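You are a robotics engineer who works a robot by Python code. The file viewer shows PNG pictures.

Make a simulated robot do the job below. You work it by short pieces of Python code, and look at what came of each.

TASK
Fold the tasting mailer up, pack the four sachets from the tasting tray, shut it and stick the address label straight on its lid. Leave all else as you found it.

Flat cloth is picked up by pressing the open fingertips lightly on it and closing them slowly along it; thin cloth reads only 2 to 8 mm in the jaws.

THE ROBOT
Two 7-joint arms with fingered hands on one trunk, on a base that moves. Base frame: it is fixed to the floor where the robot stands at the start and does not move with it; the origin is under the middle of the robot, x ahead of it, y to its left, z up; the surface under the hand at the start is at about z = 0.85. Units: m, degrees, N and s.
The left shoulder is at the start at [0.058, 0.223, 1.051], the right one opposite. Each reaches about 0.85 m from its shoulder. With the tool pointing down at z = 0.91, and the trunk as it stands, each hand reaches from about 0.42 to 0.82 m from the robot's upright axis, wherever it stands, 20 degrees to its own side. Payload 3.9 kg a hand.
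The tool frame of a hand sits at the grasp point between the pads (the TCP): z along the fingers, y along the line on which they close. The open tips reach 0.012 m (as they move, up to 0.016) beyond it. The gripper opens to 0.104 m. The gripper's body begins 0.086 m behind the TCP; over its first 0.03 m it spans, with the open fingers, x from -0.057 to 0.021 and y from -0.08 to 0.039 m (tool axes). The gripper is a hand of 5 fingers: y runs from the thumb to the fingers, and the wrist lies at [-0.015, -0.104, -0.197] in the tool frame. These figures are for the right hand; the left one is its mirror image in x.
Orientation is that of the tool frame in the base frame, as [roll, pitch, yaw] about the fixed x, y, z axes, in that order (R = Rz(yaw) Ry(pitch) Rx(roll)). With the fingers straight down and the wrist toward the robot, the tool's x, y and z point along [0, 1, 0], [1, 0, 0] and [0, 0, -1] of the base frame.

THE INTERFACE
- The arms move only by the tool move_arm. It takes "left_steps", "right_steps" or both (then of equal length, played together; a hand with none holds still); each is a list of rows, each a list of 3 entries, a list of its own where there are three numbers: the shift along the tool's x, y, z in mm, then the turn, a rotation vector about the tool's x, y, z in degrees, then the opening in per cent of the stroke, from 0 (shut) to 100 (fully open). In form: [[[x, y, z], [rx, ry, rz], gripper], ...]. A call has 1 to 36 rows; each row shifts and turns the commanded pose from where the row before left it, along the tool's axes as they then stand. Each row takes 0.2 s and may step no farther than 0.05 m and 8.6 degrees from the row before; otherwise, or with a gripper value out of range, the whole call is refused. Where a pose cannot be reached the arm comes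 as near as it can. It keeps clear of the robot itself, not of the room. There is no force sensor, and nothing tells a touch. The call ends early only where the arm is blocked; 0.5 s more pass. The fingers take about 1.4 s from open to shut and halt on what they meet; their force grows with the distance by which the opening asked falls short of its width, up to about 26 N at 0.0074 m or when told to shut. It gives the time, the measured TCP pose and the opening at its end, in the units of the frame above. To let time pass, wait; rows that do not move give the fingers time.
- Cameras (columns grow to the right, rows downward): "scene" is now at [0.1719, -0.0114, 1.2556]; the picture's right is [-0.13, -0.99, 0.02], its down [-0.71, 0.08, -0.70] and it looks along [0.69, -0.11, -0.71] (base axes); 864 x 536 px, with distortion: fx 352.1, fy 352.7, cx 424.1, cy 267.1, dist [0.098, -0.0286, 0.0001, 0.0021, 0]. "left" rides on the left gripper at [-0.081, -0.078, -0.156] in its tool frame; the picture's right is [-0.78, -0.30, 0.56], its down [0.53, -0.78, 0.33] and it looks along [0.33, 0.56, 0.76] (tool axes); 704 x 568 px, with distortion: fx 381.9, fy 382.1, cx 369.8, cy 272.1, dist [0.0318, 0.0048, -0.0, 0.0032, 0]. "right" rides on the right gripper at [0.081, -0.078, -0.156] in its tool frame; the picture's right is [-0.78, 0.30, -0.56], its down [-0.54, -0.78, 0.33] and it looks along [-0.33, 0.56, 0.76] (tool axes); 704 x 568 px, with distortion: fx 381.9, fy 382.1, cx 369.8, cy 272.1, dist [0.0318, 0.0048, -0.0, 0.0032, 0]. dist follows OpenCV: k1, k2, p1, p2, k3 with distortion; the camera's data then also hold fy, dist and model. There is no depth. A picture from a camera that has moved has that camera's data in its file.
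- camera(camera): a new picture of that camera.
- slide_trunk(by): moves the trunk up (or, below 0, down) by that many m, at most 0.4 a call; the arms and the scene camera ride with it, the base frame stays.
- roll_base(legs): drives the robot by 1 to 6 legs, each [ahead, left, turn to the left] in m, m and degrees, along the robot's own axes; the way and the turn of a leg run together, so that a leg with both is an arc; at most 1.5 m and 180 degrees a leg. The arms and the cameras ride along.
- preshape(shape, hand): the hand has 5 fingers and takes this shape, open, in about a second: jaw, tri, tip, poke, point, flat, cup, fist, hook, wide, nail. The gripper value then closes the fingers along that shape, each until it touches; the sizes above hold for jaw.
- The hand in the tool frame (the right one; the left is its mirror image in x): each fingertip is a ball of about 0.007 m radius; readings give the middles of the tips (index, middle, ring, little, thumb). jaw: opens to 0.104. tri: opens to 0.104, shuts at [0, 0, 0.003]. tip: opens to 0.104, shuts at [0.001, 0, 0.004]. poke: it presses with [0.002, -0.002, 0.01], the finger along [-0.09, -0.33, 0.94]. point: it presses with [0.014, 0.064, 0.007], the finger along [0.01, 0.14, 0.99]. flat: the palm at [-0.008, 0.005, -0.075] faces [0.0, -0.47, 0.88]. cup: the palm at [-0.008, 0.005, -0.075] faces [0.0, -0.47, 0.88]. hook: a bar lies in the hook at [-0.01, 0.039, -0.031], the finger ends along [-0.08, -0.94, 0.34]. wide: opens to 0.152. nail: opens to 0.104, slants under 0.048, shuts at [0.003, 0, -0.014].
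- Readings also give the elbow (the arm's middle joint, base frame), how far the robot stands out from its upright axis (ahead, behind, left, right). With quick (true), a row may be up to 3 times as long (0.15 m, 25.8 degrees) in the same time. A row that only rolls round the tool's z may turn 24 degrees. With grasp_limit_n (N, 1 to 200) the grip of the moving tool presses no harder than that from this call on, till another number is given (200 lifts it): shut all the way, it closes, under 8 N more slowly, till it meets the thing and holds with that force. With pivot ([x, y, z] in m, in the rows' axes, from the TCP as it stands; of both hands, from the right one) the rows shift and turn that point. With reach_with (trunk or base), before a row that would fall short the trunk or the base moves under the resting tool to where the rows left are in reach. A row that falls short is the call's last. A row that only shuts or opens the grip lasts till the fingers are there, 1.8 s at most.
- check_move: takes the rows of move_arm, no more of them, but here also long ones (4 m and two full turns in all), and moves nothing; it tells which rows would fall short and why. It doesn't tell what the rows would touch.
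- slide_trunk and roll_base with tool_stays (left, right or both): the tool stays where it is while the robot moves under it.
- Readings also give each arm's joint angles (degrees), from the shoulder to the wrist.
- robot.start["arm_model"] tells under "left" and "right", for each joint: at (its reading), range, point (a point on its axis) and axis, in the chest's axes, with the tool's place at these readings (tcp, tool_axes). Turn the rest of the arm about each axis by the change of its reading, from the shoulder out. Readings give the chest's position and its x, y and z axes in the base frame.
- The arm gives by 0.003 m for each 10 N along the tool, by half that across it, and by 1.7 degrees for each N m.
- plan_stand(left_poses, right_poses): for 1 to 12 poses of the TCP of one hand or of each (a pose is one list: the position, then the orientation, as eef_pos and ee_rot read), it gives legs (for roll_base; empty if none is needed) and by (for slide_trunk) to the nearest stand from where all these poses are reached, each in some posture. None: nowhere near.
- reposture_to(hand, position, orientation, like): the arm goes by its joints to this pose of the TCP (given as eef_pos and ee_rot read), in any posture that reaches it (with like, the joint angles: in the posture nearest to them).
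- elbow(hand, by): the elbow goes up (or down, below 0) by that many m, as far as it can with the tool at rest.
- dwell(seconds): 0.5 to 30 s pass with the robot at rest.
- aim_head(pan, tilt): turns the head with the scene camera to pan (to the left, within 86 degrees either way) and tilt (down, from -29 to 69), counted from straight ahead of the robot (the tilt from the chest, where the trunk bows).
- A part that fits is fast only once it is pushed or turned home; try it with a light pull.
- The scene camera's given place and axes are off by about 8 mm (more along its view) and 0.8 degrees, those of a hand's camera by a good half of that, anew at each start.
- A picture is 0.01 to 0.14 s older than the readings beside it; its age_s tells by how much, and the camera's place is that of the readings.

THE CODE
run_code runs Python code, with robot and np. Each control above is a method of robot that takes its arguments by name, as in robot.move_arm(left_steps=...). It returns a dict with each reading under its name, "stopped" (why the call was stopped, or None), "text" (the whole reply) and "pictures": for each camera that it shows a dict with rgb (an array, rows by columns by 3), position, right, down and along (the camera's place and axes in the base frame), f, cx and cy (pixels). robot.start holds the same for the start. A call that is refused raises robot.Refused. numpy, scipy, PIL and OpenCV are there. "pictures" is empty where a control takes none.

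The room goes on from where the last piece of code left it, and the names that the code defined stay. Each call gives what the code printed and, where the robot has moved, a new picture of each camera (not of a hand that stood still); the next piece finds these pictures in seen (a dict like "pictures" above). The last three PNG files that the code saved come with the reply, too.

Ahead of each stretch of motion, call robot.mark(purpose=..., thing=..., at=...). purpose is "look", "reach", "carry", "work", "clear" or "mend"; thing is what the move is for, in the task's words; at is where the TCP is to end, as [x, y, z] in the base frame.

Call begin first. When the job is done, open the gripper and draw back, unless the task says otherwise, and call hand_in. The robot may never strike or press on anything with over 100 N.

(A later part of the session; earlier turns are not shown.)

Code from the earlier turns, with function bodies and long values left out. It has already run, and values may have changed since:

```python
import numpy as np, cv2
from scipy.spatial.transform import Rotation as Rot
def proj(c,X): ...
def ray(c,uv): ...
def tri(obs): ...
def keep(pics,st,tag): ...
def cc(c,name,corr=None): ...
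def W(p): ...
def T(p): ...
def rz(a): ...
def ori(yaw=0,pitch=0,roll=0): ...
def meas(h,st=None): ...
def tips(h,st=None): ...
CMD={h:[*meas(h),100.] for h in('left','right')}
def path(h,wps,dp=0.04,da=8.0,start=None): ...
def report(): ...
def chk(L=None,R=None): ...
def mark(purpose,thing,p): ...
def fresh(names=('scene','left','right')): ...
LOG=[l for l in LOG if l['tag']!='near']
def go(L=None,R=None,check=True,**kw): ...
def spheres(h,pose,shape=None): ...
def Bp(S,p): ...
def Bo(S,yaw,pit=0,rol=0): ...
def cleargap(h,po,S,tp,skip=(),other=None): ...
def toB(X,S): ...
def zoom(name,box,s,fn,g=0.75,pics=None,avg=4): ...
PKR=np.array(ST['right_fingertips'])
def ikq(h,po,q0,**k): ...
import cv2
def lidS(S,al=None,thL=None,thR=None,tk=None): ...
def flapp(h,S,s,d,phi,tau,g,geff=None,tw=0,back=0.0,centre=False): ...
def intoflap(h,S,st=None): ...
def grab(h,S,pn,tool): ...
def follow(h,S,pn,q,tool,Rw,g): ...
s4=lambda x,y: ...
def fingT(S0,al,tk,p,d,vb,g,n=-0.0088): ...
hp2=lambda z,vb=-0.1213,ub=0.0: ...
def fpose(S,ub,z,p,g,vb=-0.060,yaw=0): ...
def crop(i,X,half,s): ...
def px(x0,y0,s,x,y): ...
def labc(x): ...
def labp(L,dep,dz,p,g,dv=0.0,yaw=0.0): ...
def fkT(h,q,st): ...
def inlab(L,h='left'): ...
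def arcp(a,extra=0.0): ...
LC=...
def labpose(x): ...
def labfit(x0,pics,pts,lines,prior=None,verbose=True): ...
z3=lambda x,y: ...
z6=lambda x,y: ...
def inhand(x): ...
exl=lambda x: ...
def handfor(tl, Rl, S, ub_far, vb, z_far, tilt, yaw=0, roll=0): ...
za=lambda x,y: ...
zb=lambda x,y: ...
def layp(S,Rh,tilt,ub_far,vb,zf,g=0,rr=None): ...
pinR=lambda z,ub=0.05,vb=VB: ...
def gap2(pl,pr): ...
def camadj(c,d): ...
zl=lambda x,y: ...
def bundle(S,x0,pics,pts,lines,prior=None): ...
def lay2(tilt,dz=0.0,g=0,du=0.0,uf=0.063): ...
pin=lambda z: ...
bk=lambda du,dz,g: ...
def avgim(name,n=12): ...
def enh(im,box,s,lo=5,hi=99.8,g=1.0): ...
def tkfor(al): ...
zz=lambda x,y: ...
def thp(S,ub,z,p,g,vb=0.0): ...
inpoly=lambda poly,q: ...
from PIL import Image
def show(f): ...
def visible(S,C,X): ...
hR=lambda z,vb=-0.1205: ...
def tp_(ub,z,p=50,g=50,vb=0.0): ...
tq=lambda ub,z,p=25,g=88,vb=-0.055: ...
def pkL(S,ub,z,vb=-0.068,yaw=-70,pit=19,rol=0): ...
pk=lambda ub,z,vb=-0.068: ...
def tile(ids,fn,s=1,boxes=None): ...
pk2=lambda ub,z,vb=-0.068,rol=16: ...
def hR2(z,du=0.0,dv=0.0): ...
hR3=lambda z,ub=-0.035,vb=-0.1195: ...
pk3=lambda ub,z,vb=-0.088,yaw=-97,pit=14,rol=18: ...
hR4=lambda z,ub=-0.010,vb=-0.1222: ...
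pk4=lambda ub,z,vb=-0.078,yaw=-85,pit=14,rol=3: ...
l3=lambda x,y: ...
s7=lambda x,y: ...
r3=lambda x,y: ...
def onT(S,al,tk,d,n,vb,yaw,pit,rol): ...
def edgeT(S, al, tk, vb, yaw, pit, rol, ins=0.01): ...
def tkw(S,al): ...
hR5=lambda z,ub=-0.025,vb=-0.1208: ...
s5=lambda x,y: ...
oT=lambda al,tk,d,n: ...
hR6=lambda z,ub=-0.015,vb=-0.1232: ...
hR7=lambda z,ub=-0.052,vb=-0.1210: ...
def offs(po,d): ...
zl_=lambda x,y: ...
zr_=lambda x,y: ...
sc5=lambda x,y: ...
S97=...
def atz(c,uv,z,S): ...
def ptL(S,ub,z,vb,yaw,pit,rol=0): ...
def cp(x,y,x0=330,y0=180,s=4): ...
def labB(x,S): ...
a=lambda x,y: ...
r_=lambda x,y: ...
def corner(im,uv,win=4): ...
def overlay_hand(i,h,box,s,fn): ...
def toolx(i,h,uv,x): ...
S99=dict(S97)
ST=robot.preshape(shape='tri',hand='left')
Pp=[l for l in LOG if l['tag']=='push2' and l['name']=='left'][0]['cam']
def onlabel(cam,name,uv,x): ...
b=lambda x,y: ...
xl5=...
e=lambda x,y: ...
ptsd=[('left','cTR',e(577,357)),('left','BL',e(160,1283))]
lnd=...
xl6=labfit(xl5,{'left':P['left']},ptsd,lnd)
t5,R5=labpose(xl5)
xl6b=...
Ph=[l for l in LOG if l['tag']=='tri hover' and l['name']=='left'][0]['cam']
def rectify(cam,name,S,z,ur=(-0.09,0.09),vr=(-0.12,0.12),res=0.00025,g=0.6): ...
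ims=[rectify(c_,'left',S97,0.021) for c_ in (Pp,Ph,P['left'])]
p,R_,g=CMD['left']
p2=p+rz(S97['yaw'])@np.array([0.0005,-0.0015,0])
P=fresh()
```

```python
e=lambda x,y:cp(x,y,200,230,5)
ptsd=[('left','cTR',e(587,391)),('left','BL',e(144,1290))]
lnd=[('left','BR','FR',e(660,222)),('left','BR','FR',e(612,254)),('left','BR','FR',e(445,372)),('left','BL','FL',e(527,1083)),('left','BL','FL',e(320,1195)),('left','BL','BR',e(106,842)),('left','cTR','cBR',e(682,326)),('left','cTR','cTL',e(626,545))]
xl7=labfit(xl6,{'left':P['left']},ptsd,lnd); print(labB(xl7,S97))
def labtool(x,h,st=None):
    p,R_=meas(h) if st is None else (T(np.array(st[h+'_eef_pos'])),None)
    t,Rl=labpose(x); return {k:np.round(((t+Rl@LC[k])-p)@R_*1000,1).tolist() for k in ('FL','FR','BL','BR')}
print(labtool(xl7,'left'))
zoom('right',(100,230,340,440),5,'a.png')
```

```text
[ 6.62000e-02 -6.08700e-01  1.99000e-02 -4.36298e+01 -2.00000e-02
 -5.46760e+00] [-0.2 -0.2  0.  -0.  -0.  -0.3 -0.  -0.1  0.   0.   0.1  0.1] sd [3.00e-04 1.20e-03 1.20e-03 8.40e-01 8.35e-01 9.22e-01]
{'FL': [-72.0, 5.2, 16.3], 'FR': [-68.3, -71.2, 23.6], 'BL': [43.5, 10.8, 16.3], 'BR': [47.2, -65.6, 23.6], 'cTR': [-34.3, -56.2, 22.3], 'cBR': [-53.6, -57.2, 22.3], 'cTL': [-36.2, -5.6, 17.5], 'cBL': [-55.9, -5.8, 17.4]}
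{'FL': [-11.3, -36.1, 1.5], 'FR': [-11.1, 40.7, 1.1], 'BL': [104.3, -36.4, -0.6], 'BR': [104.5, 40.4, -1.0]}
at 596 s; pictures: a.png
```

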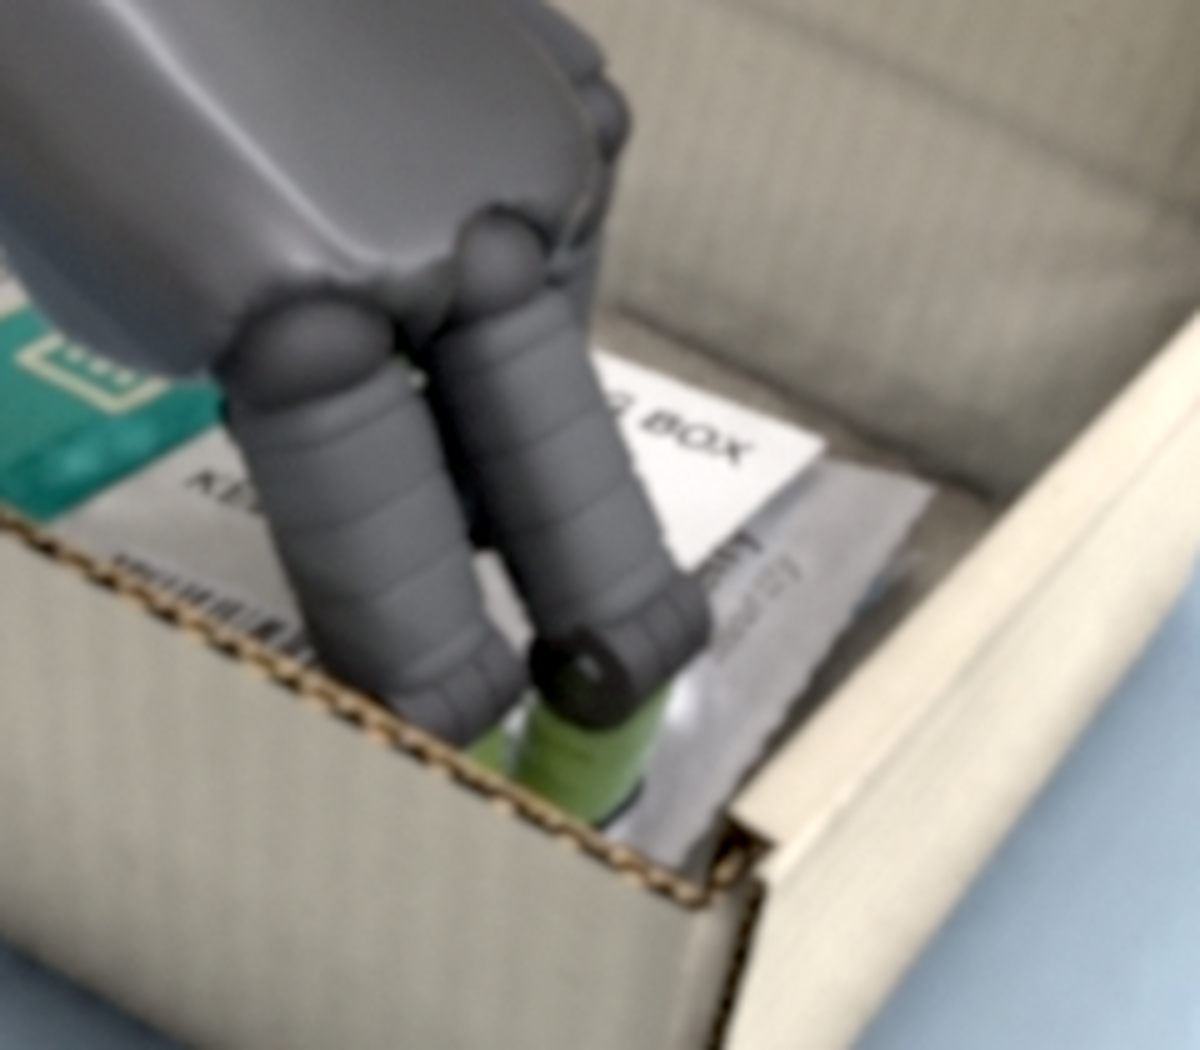

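```python
p,R_,g=CMD['left']
Rb=rz(S97['yaw'])
mark('mend','address label',p+[0,0,0.02])
go(L=[[p+[0,0,0.004],R_,66],[p+Rb@np.array([0.001,0,0.011]),R_,66],[p+Rb@np.array([0.002,0,0.02]),R_,66]],quiet=True,grasp_limit_n=2); report()
P=fresh(); keep(P,ST,'tri lift1')
zoom('left',(200,230,400,530),5,'a.png',g=0.6)
zoom('right',(60,200,340,440),5,'b.png')
```

```text
left tri p [ 0.0352 -0.5771  0.0404] err mm [ 1.  -0.1 -0.1] rot [-0.2  0.  -0.1] w 0.066 elbow [ 0.03 -0.21  0.26] q [71.8, 12.5, -73.3, 46.2, 107.8, -68.4, -70.2]
   tips tool [[-9.2, 39.2, 4.5], [9.2, 36.9, 3.5], [25.3, -7.4, -58.0], [35.5, -7.4, -63.2], [0.1, -42.6, 2.1]]
   tips bench [[1.2, -599.1, 39.6], [16.1, -610.1, 40.1], [62.9, -586.2, 97.0], [70.6, -593.1, 102.0], [64.5, -546.7, 34.4]]
right poke p [-0.0601 -0.671   0.1262] err mm [0.7 0.  0. ] rot [ 0.2 -0.1  0.1] w 0.0001 elbow [-0.52 -0.57  0.08] q [22.1, 22.6, -17.8, 110.9, 26.8, -51.3, 26.5]
   tips tool [[2.4, 0.1, 3.2], [-8.6, -3.6, -46.6], [-25.1, -7.0, -54.8], [-36.8, -9.7, -62.5], [5.9, -3.3, -41.4]]
   tips bench [[-57.2, -668.8, 124.6], [-94.3, -678.7, 158.4], [-108.1, -691.3, 157.4], [-119.2, -700.2, 158.1], [-85.2, -666.3, 159.5]]
at 597 s; pictures: scene, left, a.png, b.png
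```

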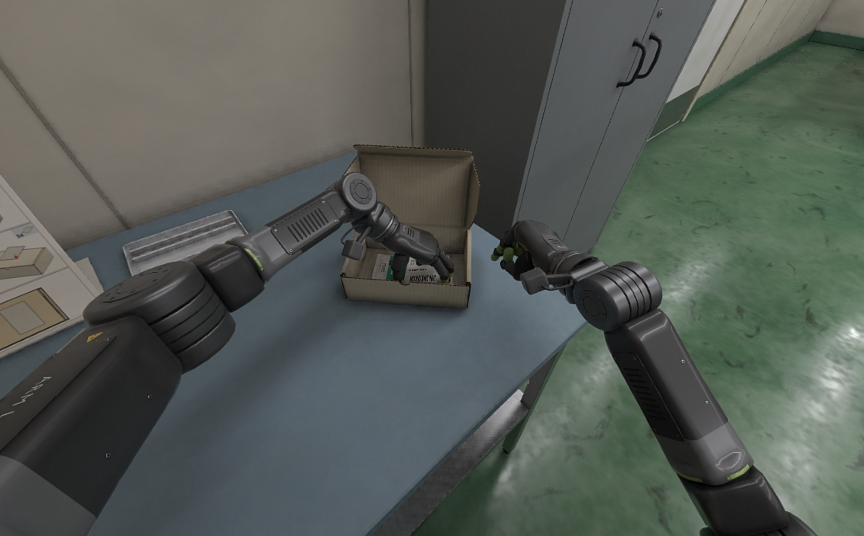

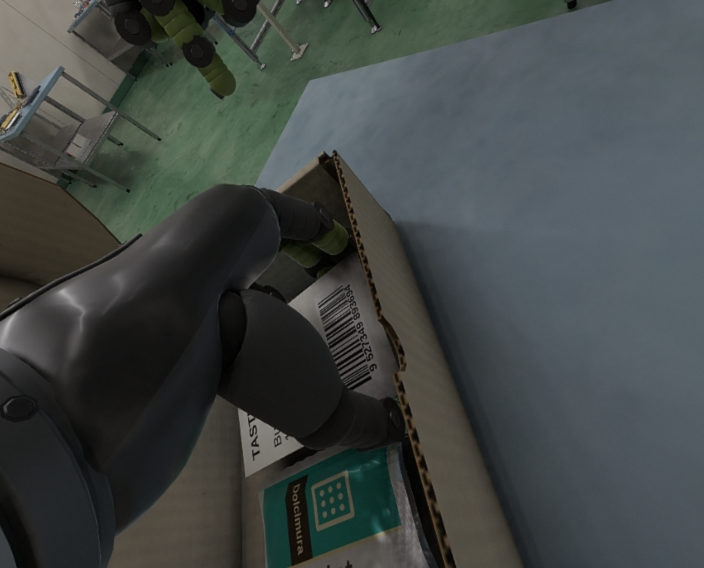

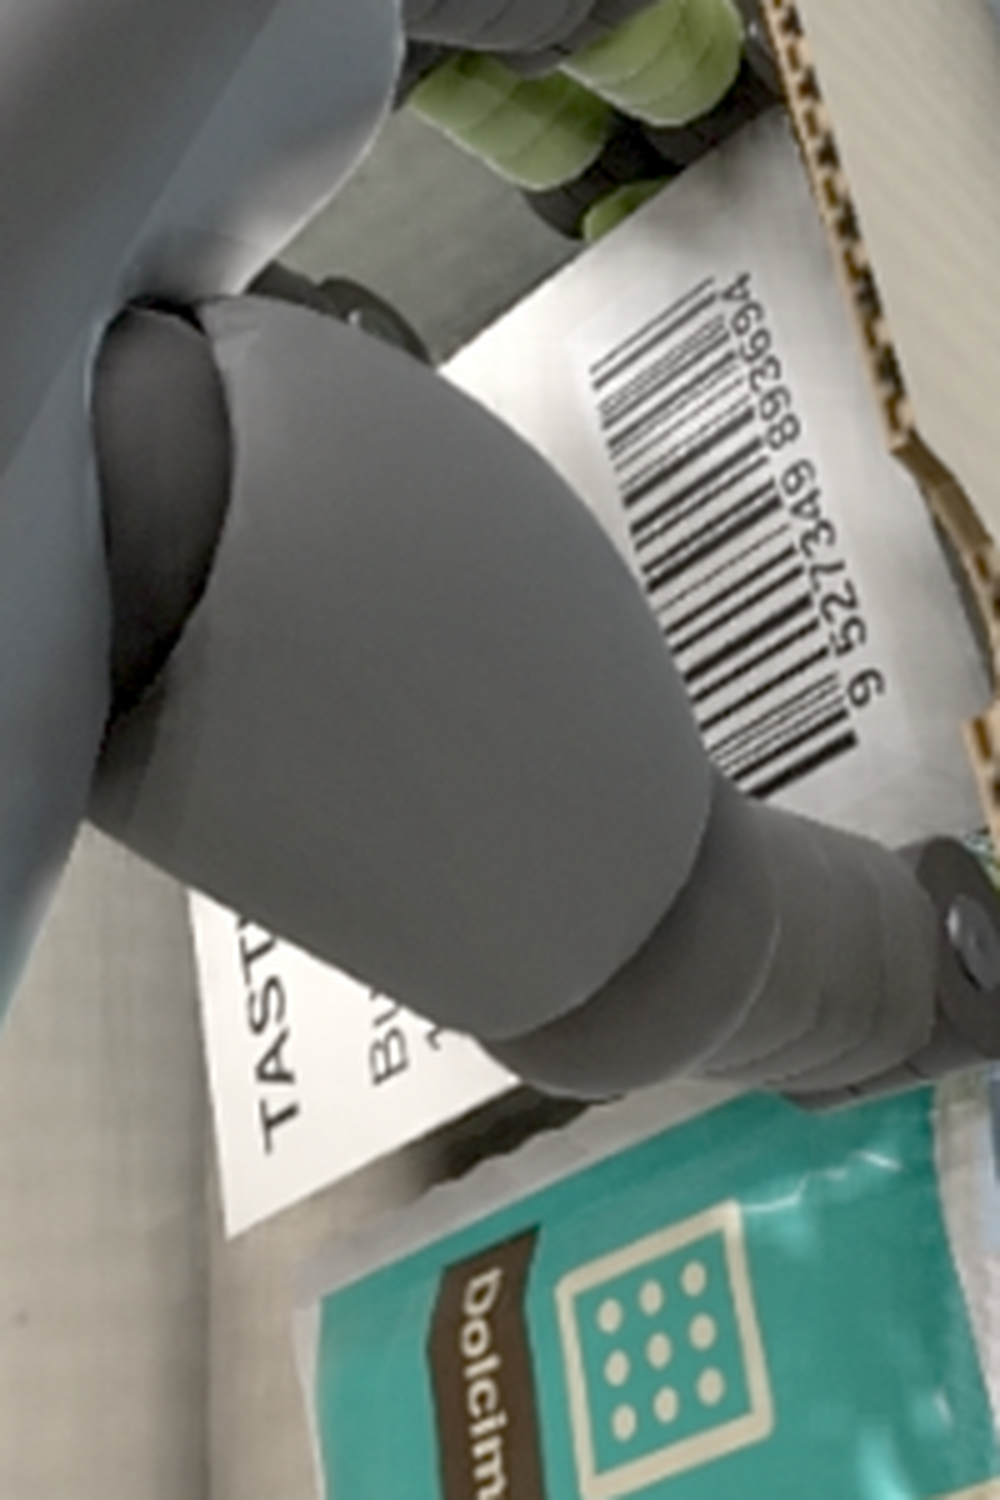

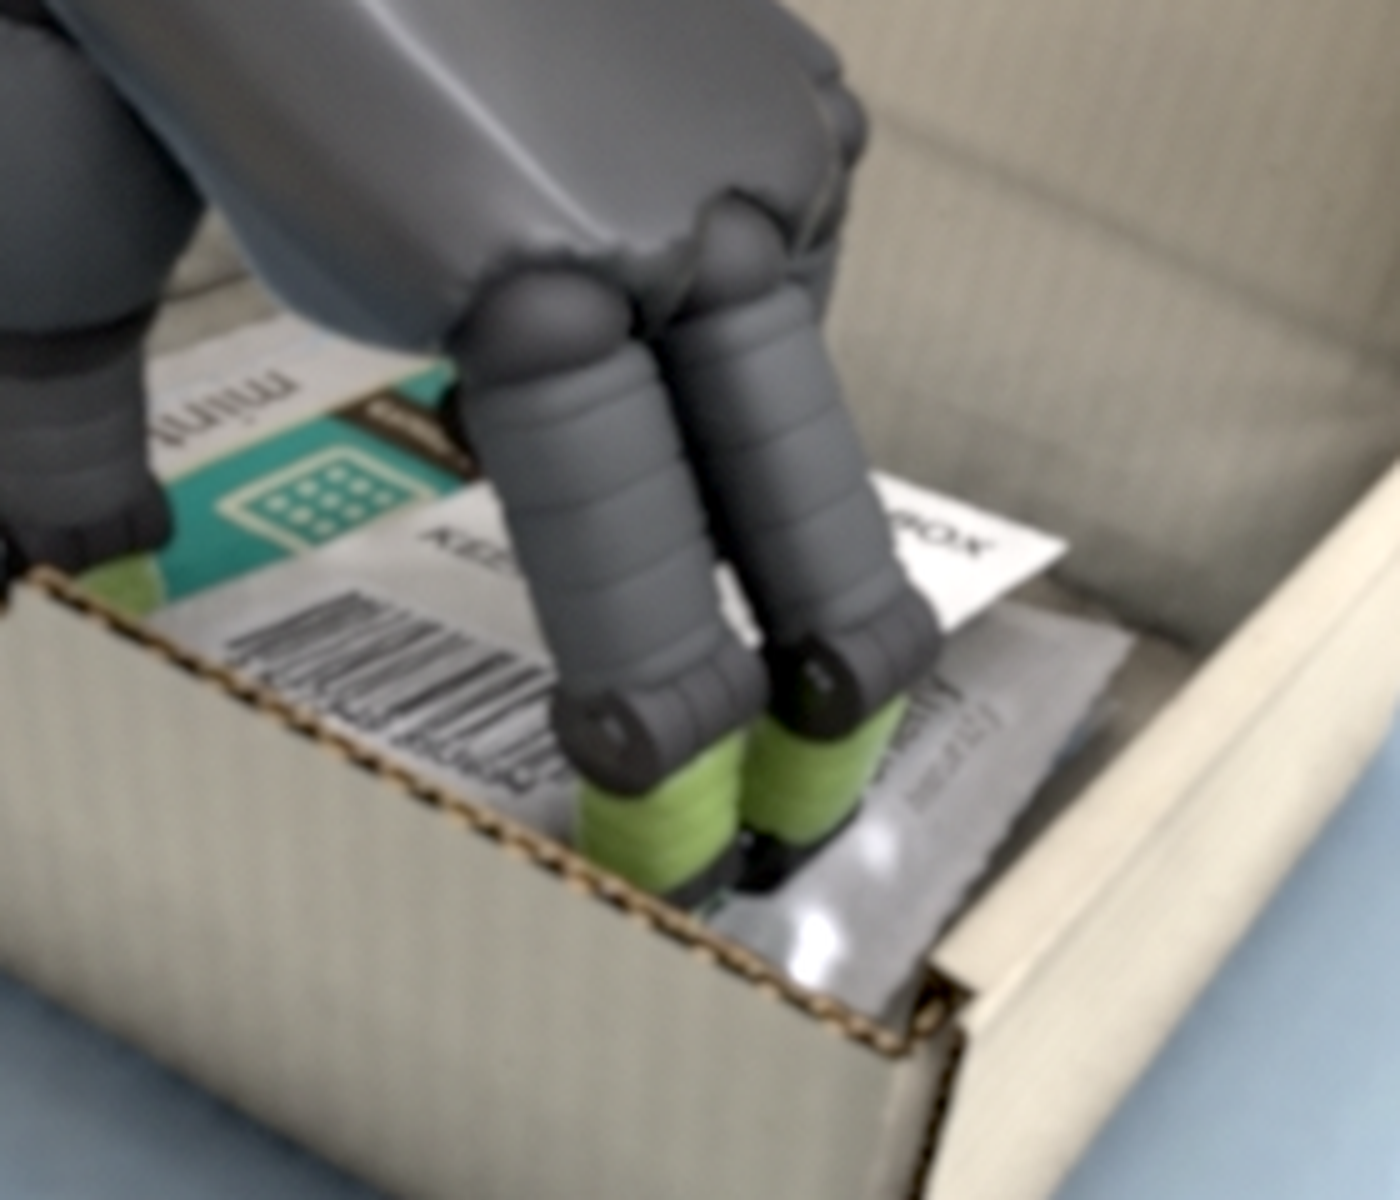

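```python
e=lambda x,y:cp(x,y,200,230,5); f_=lambda x,y:cp(x,y,60,200,5)
ptsd=[('left','cTR',e(591,368)),('left','cBR',e(714,278)),('left','cBL',e(858,744)),('left','BL',e(229,1241))]
lnd=[('left','BR','FR',e(780,100)),('left','BR','FR',e(600,240)),('left','BR','FR',e(440,365)),('left','BL','FL',e(520,1080)),('left','BL','BR',e(189,890)),('left','FL','FR',e(985,655)),('left','FL','FR',e(935,520))]
xl8=labfit(xl7,{'left':P['left']},ptsd,lnd); print(labB(xl8,S97)); print(labtool(xl8,'left'))
c1=cc(P['left'],'left'); cr=cc(P['right'],'right')
X,er=tri([(c1,e(858,744)),(cr,f_(226,660))]); print(np.round(toB(X,S97)*1000,1),er)
xl8b=labfit(xl8,{'left':P['left'],'right':P['right']},ptsd+[('right','BR',f_(1070,546)),('right','cBL',f_(226,660)),('right','cTL',f_(345,592))],lnd); print(labB(xl8b,S97)); print(labtool(xl8b,'left'))
```

```text
[ 6.56000e-02 -6.10400e-01  3.99000e-02 -4.61646e+01  6.72650e+00
 -7.27620e+00] [-0.   0.4 -0.1 -0.4  0.4  0.1 -0.2 -0.3  0.5 -0.1 -0.6  0.1  0.1  0.2
 -0. ] sd [2.000e-04 9.000e-04 9.000e-04 4.124e-01 4.689e-01 6.914e-01]
{'FL': [-69.8, 6.1, 41.8], 'FR': [-68.3, -70.1, 51.5], 'BL': [45.1, 6.5, 28.3], 'BR': [46.5, -69.6, 37.9], 'cTR': [-34.1, -56.7, 45.7], 'cBR': [-53.3, -56.8, 48.0], 'cTL': [-34.5, -6.2, 39.3], 'cBL': [-54.1, -5.6, 41.5]}
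{'FL': [-11.5, -37.2, -4.6], 'FR': [-13.4, 39.5, -7.3], 'BL': [103.5, -33.8, 7.3], 'BR': [101.5, 42.8, 4.6]}
[-54.8  -5.   43. ] [array([-0.,  0.]), array([-0.,  0.])]
[ 6.56000e-02 -6.08600e-01  4.16000e-02 -4.63491e+01  7.10040e+00
 -6.97300e+00] [ 0.  -0.1  0.1 -1.   0.5  0.9 -0.9  1.1  0.8  1.8 -1.8 -0.9  2.4  1.7
  1.2  0.3 -0.3 -0.9  0.5 -0.  -0.4] sd [2.000e-04 3.000e-04 3.000e-04 3.318e-01 2.793e-01 5.389e-01]
{'FL': [-70.9, 7.5, 44.2], 'FR': [-69.7, -68.7, 53.4], 'BL': [43.8, 7.6, 29.9], 'BR': [45.0, -68.6, 39.1], 'cTR': [-35.5, -55.4, 47.5], 'cBR': [-54.7, -55.5, 49.9], 'cTL': [-35.7, -4.9, 41.3], 'cBL': [-55.3, -4.2, 43.7]}
{'FL': [-12.6, -38.4, -7.0], 'FR': [-14.8, 38.3, -9.3], 'BL': [102.2, -34.8, 5.6], 'BR': [100.1, 41.9, 3.4]}
at 597 s; pictures: none, as the robot has not moved
```

```python
def segdist(X,a,b):
    d=b-a; t=np.clip(((X-a)@d)/(d@d),0,1); return np.linalg.norm(X-(a+t[:,None]*d),axis=1)
def armgap(hA,poA,tpA,hB,poB,tpB,qB):
    X,r,n=spheres(hA,poA,tpA); X2,r2,n2=spheres(hB,poB,tpB)
    D=np.linalg.norm(X[:,None]-X2[None],axis=2)-r[:,None]-r2[None]; i,j=np.unravel_index(D.argmin(),D.shape)
    k=ikq(hB,poB,qB); d2=segdist(X,k[2],k[3])-r-0.05
    return (round(D[i,j]*1000),n[i],n2[j]),(round(d2.min()*1000),n[d2.argmin()])
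TPL=np.array(ST['left_fingertips']); qR=np.array(ST['right_joint angles'],float); qL=np.array(ST['left_joint angles'],float)
print(ikq('right',CMD['right'],qR))
for v,hd in [(-0.55,-15),(-0.52,-15),(-0.50,-15),(-0.47,-15),(-0.50,-5)]:
    po=[np.array([-0.234,v,-0.004]),ori(hd-90,3,0),66]; k=ikq('left',po,[60,30,-70,90,90,-50,-70])
    print(v,hd,np.round(k[0]),np.round(k[1],4),np.round(k[2],2),np.round(k[3],2),np.round(k[4]),armgap('left',po,TPL,'right',CMD['right'],PKR,qR))
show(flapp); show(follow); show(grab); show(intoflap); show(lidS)
for i in range(105,135): print(i,LOG[i]['name'],LOG[i]['tag'],LOG[i]['st']['time_s'])
```

```text
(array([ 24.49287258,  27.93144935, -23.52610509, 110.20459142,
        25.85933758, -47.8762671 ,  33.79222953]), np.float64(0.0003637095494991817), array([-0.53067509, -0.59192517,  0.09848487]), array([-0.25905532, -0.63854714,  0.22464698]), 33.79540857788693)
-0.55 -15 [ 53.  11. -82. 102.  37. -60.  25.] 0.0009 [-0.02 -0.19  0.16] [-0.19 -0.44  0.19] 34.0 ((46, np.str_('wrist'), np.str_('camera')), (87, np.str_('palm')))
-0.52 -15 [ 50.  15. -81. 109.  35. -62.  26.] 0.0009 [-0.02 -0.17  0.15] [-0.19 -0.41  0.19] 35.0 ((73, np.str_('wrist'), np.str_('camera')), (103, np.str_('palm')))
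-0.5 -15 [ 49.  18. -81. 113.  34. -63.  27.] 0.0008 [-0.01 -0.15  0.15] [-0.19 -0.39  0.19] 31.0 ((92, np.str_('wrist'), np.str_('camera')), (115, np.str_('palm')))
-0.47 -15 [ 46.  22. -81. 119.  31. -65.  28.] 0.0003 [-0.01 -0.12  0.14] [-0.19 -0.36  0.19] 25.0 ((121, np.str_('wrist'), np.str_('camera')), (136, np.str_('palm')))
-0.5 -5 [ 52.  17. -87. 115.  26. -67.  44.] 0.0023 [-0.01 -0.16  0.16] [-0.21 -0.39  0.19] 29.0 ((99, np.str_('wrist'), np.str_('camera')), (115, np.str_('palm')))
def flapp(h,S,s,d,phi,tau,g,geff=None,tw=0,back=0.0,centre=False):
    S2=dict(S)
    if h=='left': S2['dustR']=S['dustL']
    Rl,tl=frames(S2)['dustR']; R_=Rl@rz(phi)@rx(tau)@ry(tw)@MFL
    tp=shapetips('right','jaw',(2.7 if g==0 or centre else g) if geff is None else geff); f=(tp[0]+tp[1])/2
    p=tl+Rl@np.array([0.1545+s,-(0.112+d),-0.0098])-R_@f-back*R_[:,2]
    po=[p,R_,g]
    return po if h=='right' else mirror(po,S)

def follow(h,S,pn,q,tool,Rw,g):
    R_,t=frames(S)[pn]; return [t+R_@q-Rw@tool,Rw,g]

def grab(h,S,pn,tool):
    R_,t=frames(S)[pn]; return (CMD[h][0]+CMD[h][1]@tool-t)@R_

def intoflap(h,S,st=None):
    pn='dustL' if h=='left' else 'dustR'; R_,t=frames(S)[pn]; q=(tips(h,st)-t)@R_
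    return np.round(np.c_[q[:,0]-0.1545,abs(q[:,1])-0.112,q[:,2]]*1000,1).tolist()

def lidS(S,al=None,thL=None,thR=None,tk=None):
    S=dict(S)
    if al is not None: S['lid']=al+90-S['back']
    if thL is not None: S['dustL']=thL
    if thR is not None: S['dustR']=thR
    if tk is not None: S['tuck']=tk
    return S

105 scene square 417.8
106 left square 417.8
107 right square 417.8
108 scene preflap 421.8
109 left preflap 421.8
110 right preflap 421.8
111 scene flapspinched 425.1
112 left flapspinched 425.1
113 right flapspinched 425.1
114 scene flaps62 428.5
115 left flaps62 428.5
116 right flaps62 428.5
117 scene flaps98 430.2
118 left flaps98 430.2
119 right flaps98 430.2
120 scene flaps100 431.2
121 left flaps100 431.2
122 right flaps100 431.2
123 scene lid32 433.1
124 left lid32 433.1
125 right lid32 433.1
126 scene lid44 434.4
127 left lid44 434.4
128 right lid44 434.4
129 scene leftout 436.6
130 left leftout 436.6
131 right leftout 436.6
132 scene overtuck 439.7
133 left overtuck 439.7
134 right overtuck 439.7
at 597 s; pictures: none, as the robot has not moved
```

```python
p,R_,g=CMD['left']
w1=[Bp(S97,[-0.055,-0.031,0.085]),Bo(S97,-87.6,6,3),66]
w2=[Bp(S97,[-0.068,-0.026,0.13]),Bo(S97,-87,6,8),66]
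w3=[Bp(S97,[-0.135,-0.03,0.135]),Bo(S97,-80,6,9),66]
w4=[np.array([-0.15,-0.51,0.115]),ori(-113,6,9),66]
w5=[np.array([-0.234,-0.52,0.05]),ori(-105,6,8),66]
Lp=path('left',[w1+[2],w2+[2],w3+[2],w4+[3],w5+[4]],dp=0.035)
print(len(Lp))
for po in Lp: print(np.round(po[0],3),cleargap('left',po,S99,TPL),armgap('left',po,TPL,'right',CMD['right'],PKR,qR))
chk(L=Lp)
```

```text
14
[ 0.035 -0.578  0.063] (12, 'index3|front') ((71, np.str_('middle1'), np.str_('index3')), (228, np.str_('index1')))
[ 0.036 -0.578  0.085] (16, 'index3|front') ((68, np.str_('middle1'), np.str_('index3')), (220, np.str_('index1')))
[ 0.034 -0.572  0.108] (25, 'thumb3|front') ((73, np.str_('middle1'), np.str_('index2')), (210, np.str_('index1')))
[ 0.031 -0.566  0.13 ] (42, 'thumb3|front') ((79, np.str_('middle2'), np.str_('index3')), (202, np.str_('index1')))
[ 0.006 -0.543  0.132] (46, 'thumb3|front') ((84, np.str_('middle2'), np.str_('index3')), (185, np.str_('index1')))
[-0.018 -0.52   0.135] (62, 'middle3|front') ((92, np.str_('middle2'), np.str_('thumb2')), (170, np.str_('index1')))
[-0.051 -0.517  0.13 ] (72, 'middle3|front') ((83, np.str_('middle1'), np.str_('thumb1')), (144, np.str_('index1')))
[-0.084 -0.515  0.125] (86, 'middle3|front') ((58, np.str_('palm'), np.str_('camera')), (121, np.str_('index1')))
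[-0.117 -0.512  0.12 ] (104, 'middle3|front') ((37, np.str_('palm'), np.str_('camera')), (100, np.str_('index1')))
[-0.15  -0.51   0.115] (126, 'middle3|front') ((26, np.str_('palm'), np.str_('camera')), (83, np.str_('index1')))
[-0.171 -0.512  0.099] (137, 'middle3|front') ((29, np.str_('palm'), np.str_('camera')), (78, np.str_('middle1')))
[-0.192 -0.515  0.082] (144, 'little1|front') ((36, np.str_('palm'), np.str_('camera')), (74, np.str_('middle1')))
[-0.213 -0.518  0.066] (154, 'little1|front') ((48, np.str_('palm'), np.str_('camera')), (72, np.str_('middle1')))
[-0.234 -0.52   0.05 ] (167, 'little1|front') ((65, np.str_('palm'), np.str_('camera')), (71, np.str_('palm')))
every row is in reach
left fingertips at the last pose, as now bent (base frame): [[0.113, -0.433, 0.899], [0.13, -0.441, 0.901], [0.165, -0.404, 0.96], [0.174, -0.409, 0.967], [0.169, -0.371, 0.892]]
at 597 s; pictures: scene
```

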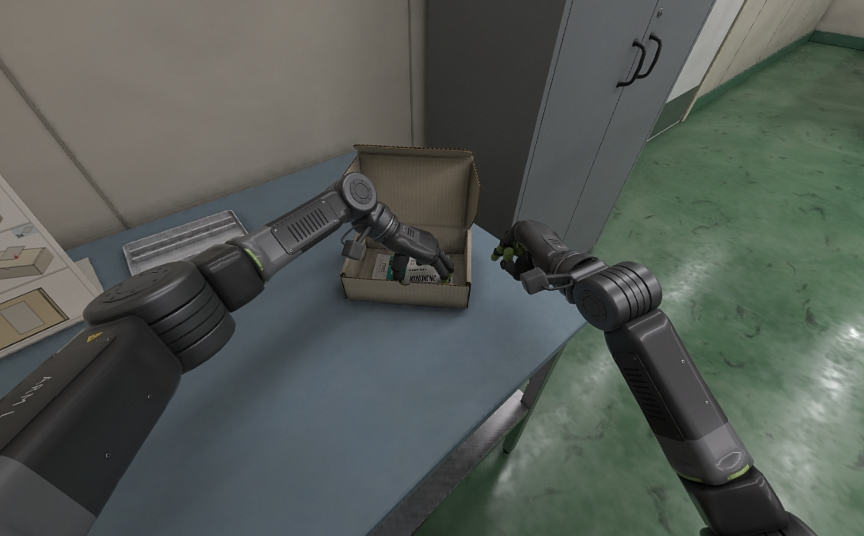

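```python
w4=[np.array([-0.125,-0.48,0.115]),ori(-113,6,9),66]
w5=[np.array([-0.205,-0.505,0.055]),ori(-105,6,8),66]
Lp=path('left',[w1+[2],w2+[2],w3+[2],w4+[3],w5+[4]],dp=0.04)
print(min(armgap('left',po,TPL,'right',CMD['right'],PKR,qR)[0] for po in Lp),len(Lp))
mark('mend','address label',w5[0])
go(L=Lp,quiet=True,grasp_limit_n=2); report()
P=fresh(); keep(P,ST,'label over edge')
zoom('left',(200,200,460,540),4,'a.png',g=0.6)
```

```text
(53, np.str_('middle1'), np.str_('camera')) 13
left tri p [-0.2046 -0.5046  0.0558] err mm [0.4 0.4 0.8] rot [-0.2 -0.  -0.1] w 0.0661 elbow [ 0.03 -0.17  0.21] q [62.5, 20.2, -86.2, 120.2, 32.7, -65.7, 35.7]
   tips tool [[-9.2, 39.2, 4.5], [9.5, 37.8, 3.9], [24.7, -7.4, -56.7], [37.9, -6.9, -61.7], [0.1, -42.6, 2.1]]
   tips bench [[-223.0, -540.7, 54.4], [-204.7, -543.8, 57.4], [-184.9, -495.5, 114.2], [-172.9, -498.5, 121.0], [-193.3, -464.0, 49.1]]
right poke p [-0.0619 -0.6715  0.1264] err mm [-1.1 -0.5  0.2] rot [ 0.2 -0.   0. ] w 0.0001 elbow [-0.52 -0.57  0.08] q [22.3, 22.6, -17.8, 110.9, 26.8, -51.5, 26.6]
   tips tool [[2.4, 0.1, 3.2], [-8.6, -3.6, -46.6], [-25.1, -7.0, -54.8], [-36.8, -9.7, -62.5], [5.9, -3.3, -41.4]]
   tips bench [[-58.9, -669.4, 124.8], [-96.0, -679.2, 158.5], [-109.8, -691.9, 157.5], [-120.9, -700.8, 158.2], [-87.0, -666.8, 159.7]]
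at 600 s; pictures: scene, left, a.png
```

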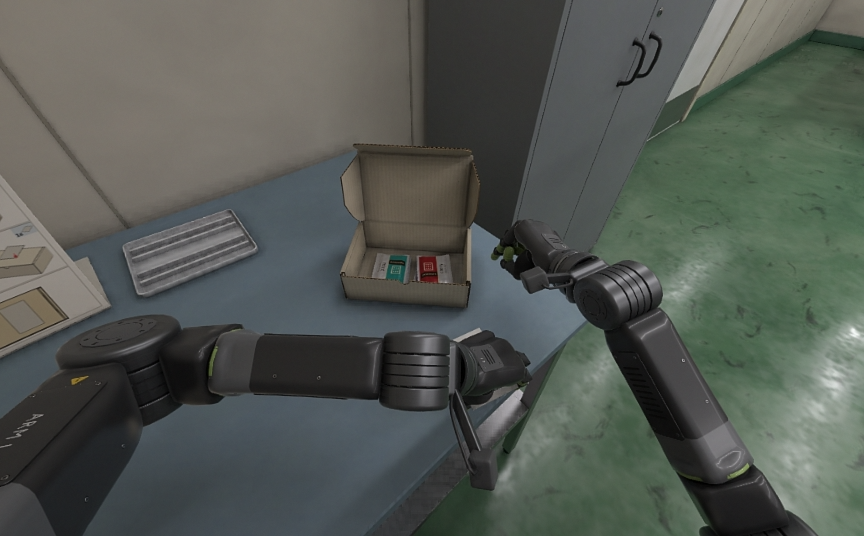

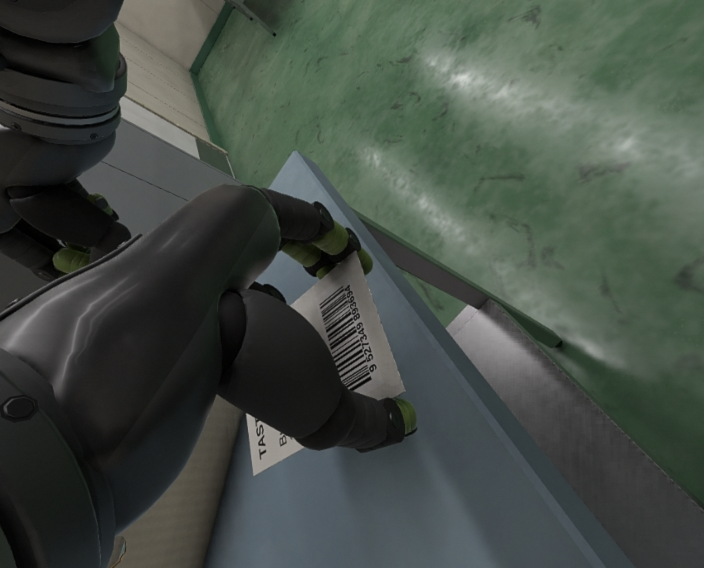

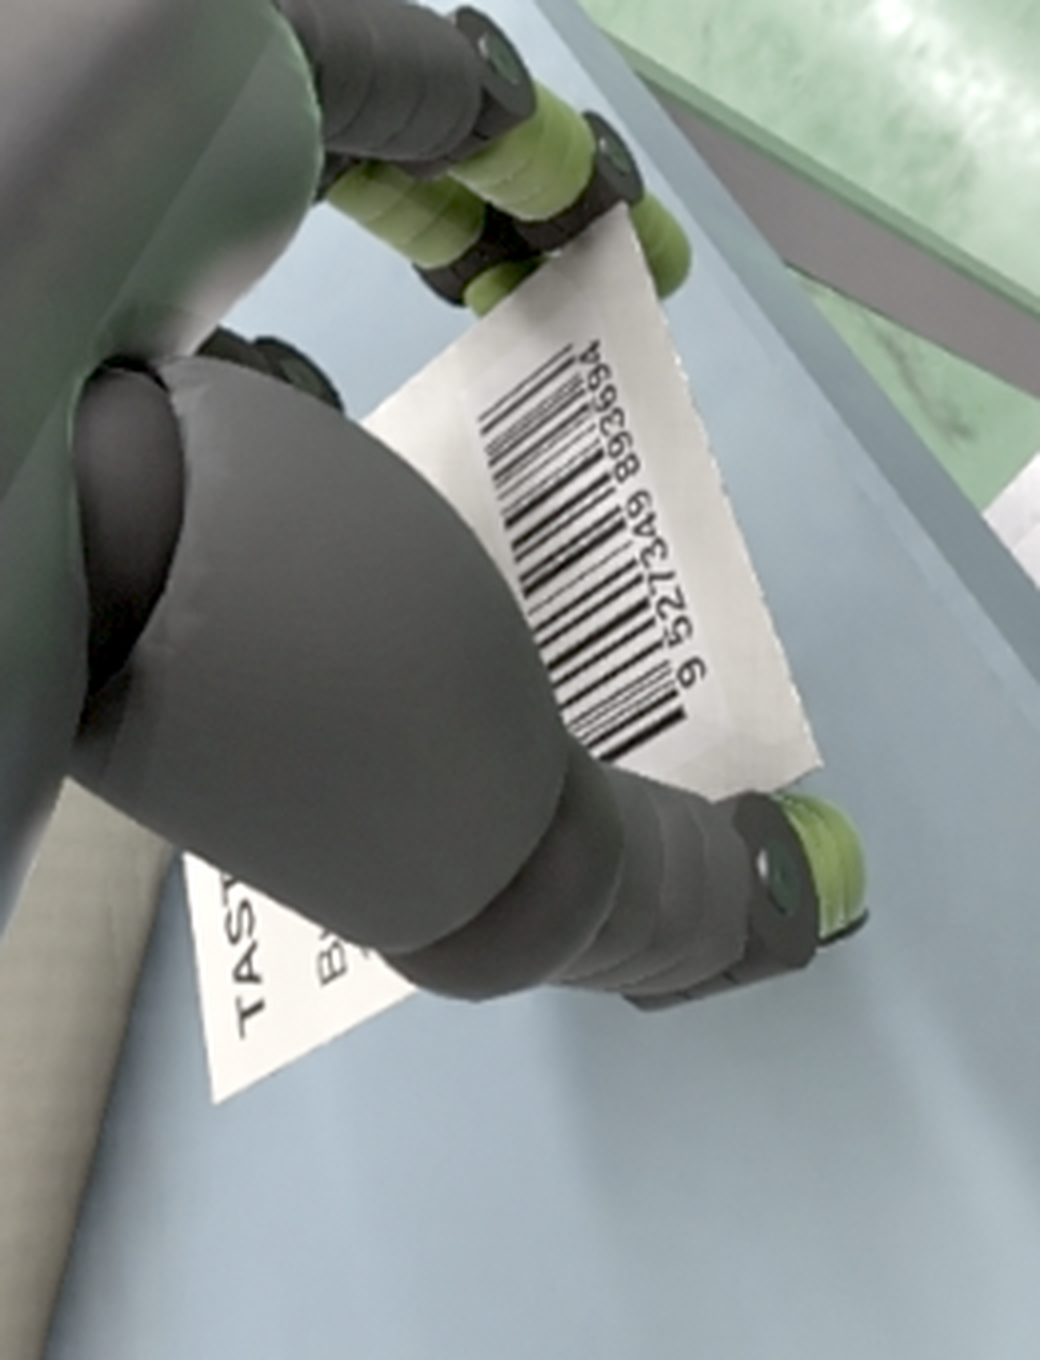

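```python
e=lambda x,y:cp(x,y,200,200,4)
def labguess(xold,pose_old,pose_new):
    t,Rl=labpose(xold); p0,R0=pose_old; p1,R1=pose_new
    t2=p1+R1@(R0.T@(t-p0)); R2=R1@R0.T@Rl; a=Rot.from_matrix(R2).as_euler('ZYX',degrees=True); return np.r_[t2,a]
def poseof(st,h):
    Rm=Rot.from_euler('xyz',st[h+'_ee_rot'],degrees=True).as_matrix(); p=np.array(st[h+'_eef_pos'])
    return T(p),np.array([T(p+Rm[:,i])-T(p) for i in range(3)]).T
st8=[l for l in LOG if l['tag']=='tri lift1'][0]['st']
x9=labguess(xl8,poseof(st8,'left'),meas('left'))
ptsd=[('left','cTR',e(480,417)),('left','cBR',e(572,346)),('left','cBL',e(687,716)),('left','BL',e(216,1105)),('left','FR',e(625,203)),('left','FL',e(823,766))]
lnd=[('left','BR','FR',e(480,318)),('left','BR','FR',e(362,421)),('left','BL','FL',e(415,990)),('left','BL','BR',e(183,852))]
xl9=labfit(x9,{'left':P['left']},ptsd,lnd); print(labtool(xl9,'left'))
t,Rl=labpose(xl9); print({k:np.round(t+Rl@LC[k],4).tolist() for k in ('FL','FR','BL','BR')})
c1=cc(P['left'],'left')
def atzT(c,uv,z):
    o=T(c['position']); d=T(c['position']+ray(c,uv)[0])-o; return o+d*(z-o[2])/d[2]
for uv in [e(535,0),e(790,340),e(1040,685),(598,566),(297,152)]: print(np.round(atzT(c1,uv,0),4))
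zoom('left',(420,300,680,568),4,'a.png')
```

```text
[ -0.1617  -0.5209   0.0575 -17.2481   0.491   -7.8659] [-0.2  0.7  0.  -0.3  0.1  0.7 -0.5 -0.5 -0.5 -0.8  0.2 -0.5 -0.7 -0.2
 -0.1 -0.2] sd [5.000e-04 6.000e-04 6.000e-04 2.793e-01 4.095e-01 5.560e-01]
{'FL': [-10.5, -35.8, -2.3], 'FR': [-13.1, 40.9, -4.9], 'BL': [103.7, -31.3, 15.1], 'BR': [101.1, 45.4, 12.6]}
{'FL': [-0.2057, -0.4674, 0.0527], 'FR': [-0.2282, -0.54, 0.0632], 'BL': [-0.0953, -0.5017, 0.0518], 'BR': [-0.1177, -0.5743, 0.0623]}
[-0.2141 -0.6918  0.    ]
[-0.2136 -0.5602 -0.    ]
[-0.2121 -0.4842  0.    ]
[-0.2092 -0.3947  0.    ]
[-0.2139 -0.8178 -0.    ]
at 600 s; pictures: a.png
```

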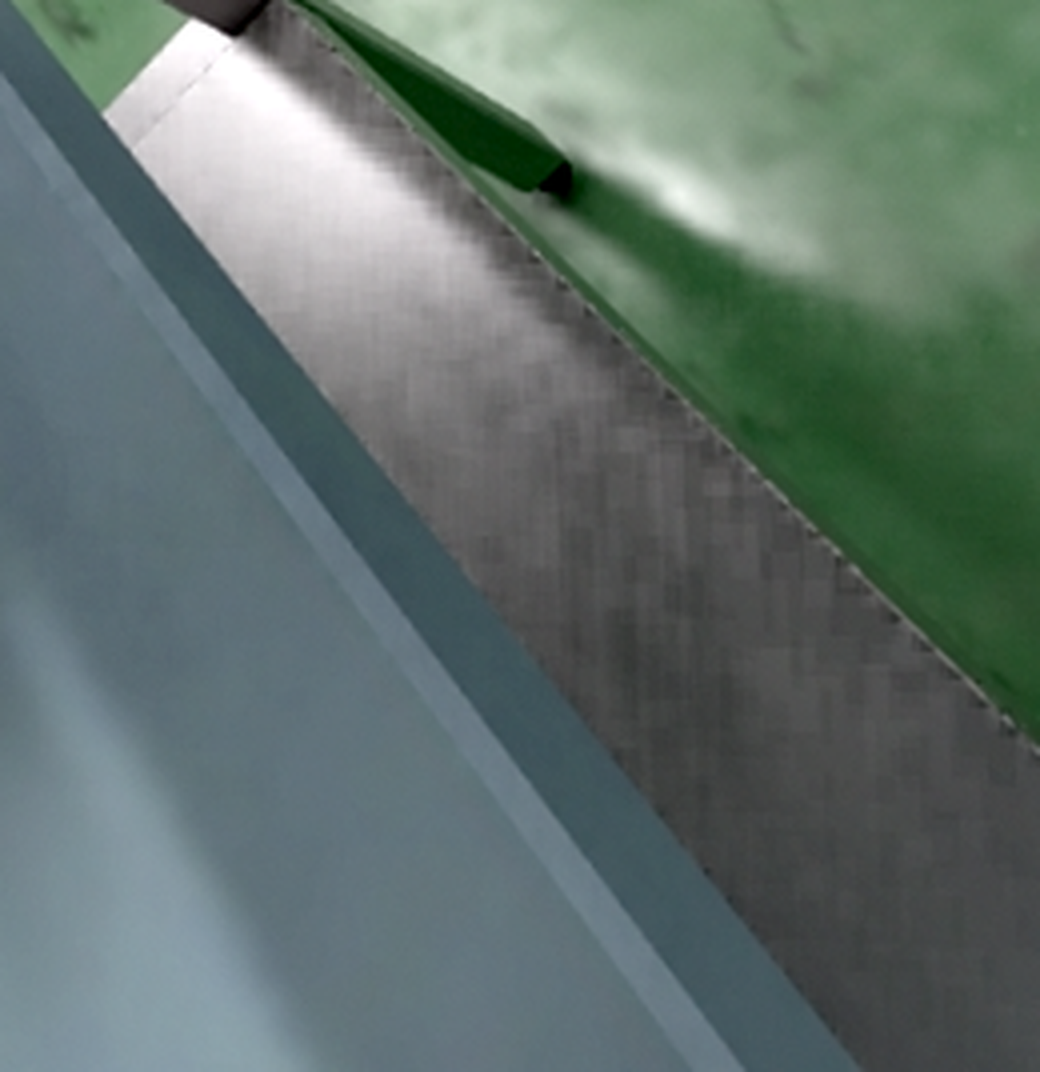

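```python
Rk=ori(-100,-1.5,8)
wa=[np.array([-0.2335,-0.512,0.022]),Rk,66]; wb=[np.array([-0.2335,-0.512,-0.0025]),Rk,66]
Lp=path('left',[wa+[3],wb+[3]])
k=ikq('left',wb,np.array(ST['left_joint angles'],float)); print(np.round(k[0]),k[1],np.round(k[2],2),np.round(k[3],2),k[4], armgap('left',wb,TPL,'right',CMD['right'],PKR,qR))
xg=labguess(xl9,meas('left'),wb[:2]); t,Rl=labpose(xg); print(np.round(xg,4),{k:np.round(t+Rl@LC[k],4).tolist() for k in ('FL','FR','BL','BR')})
mark('mend','address label',wb[0])
go(L=Lp,quiet=True,grasp_limit_n=2); report()
P=fresh(); keep(P,ST,'label at bench')
zoom('left',(200,200,460,540),4,'a.png',g=0.6)
```

```text
[ 55.  11. -88. 111.  28. -73.  37.] 0.00012450881046824165 [-0.02 -0.2   0.17] [-0.23 -0.41  0.2 ] 32.99531146986716 ((76, np.str_('wrist'), np.str_('camera')), (100, np.str_('palm')))
[-1.89500e-01 -5.24700e-01 -1.40000e-03 -1.22168e+01  7.44000e-01
 -1.29500e-01] {'FL': [-0.2378, -0.4749, -0.0007], 'FR': [-0.2541, -0.5499, -0.0006], 'BL': [-0.1248, -0.4994, -0.0022], 'BR': [-0.1411, -0.5744, -0.0021]}
left tri p [-0.2334 -0.5117 -0.0017] err mm [0.1 0.3 0.8] rot [0.1 0.1 0.2] w 0.0661 elbow [-0.01 -0.21  0.19] q [59.0, 10.9, -91.3, 111.3, 29.0, -72.1, 40.9]
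   tips tool [[-9.2, 39.2, 4.5], [9.5, 37.8, 3.9], [24.7, -7.4, -56.7], [37.9, -6.9, -61.7], [0.1, -42.6, 2.1]]
   tips bench [[-248.6, -548.6, -8.5], [-230.3, -550.6, -5.3], [-216.2, -508.9, 58.1], [-204.2, -511.8, 64.9], [-225.5, -469.8, -2.6]]
right poke p [-0.062  -0.6716  0.1263] err mm [-1.2 -0.6  0.1] rot [ 0.2 -0.   0. ] w 0.0001 elbow [-0.52 -0.57  0.08] q [22.3, 22.6, -17.8, 110.9, 26.8, -51.5, 26.6]
   tips tool [[2.4, 0.1, 3.2], [-8.6, -3.6, -46.6], [-25.1, -7.0, -54.8], [-36.8, -9.7, -62.5], [5.9, -3.3, -41.4]]
   tips bench [[-59.0, -669.4, 124.7], [-96.1, -679.3, 158.4], [-109.9, -691.9, 157.4], [-121.0, -700.9, 158.1], [-87.1, -666.8, 159.6]]
at 602 s; pictures: scene, left, a.png
```

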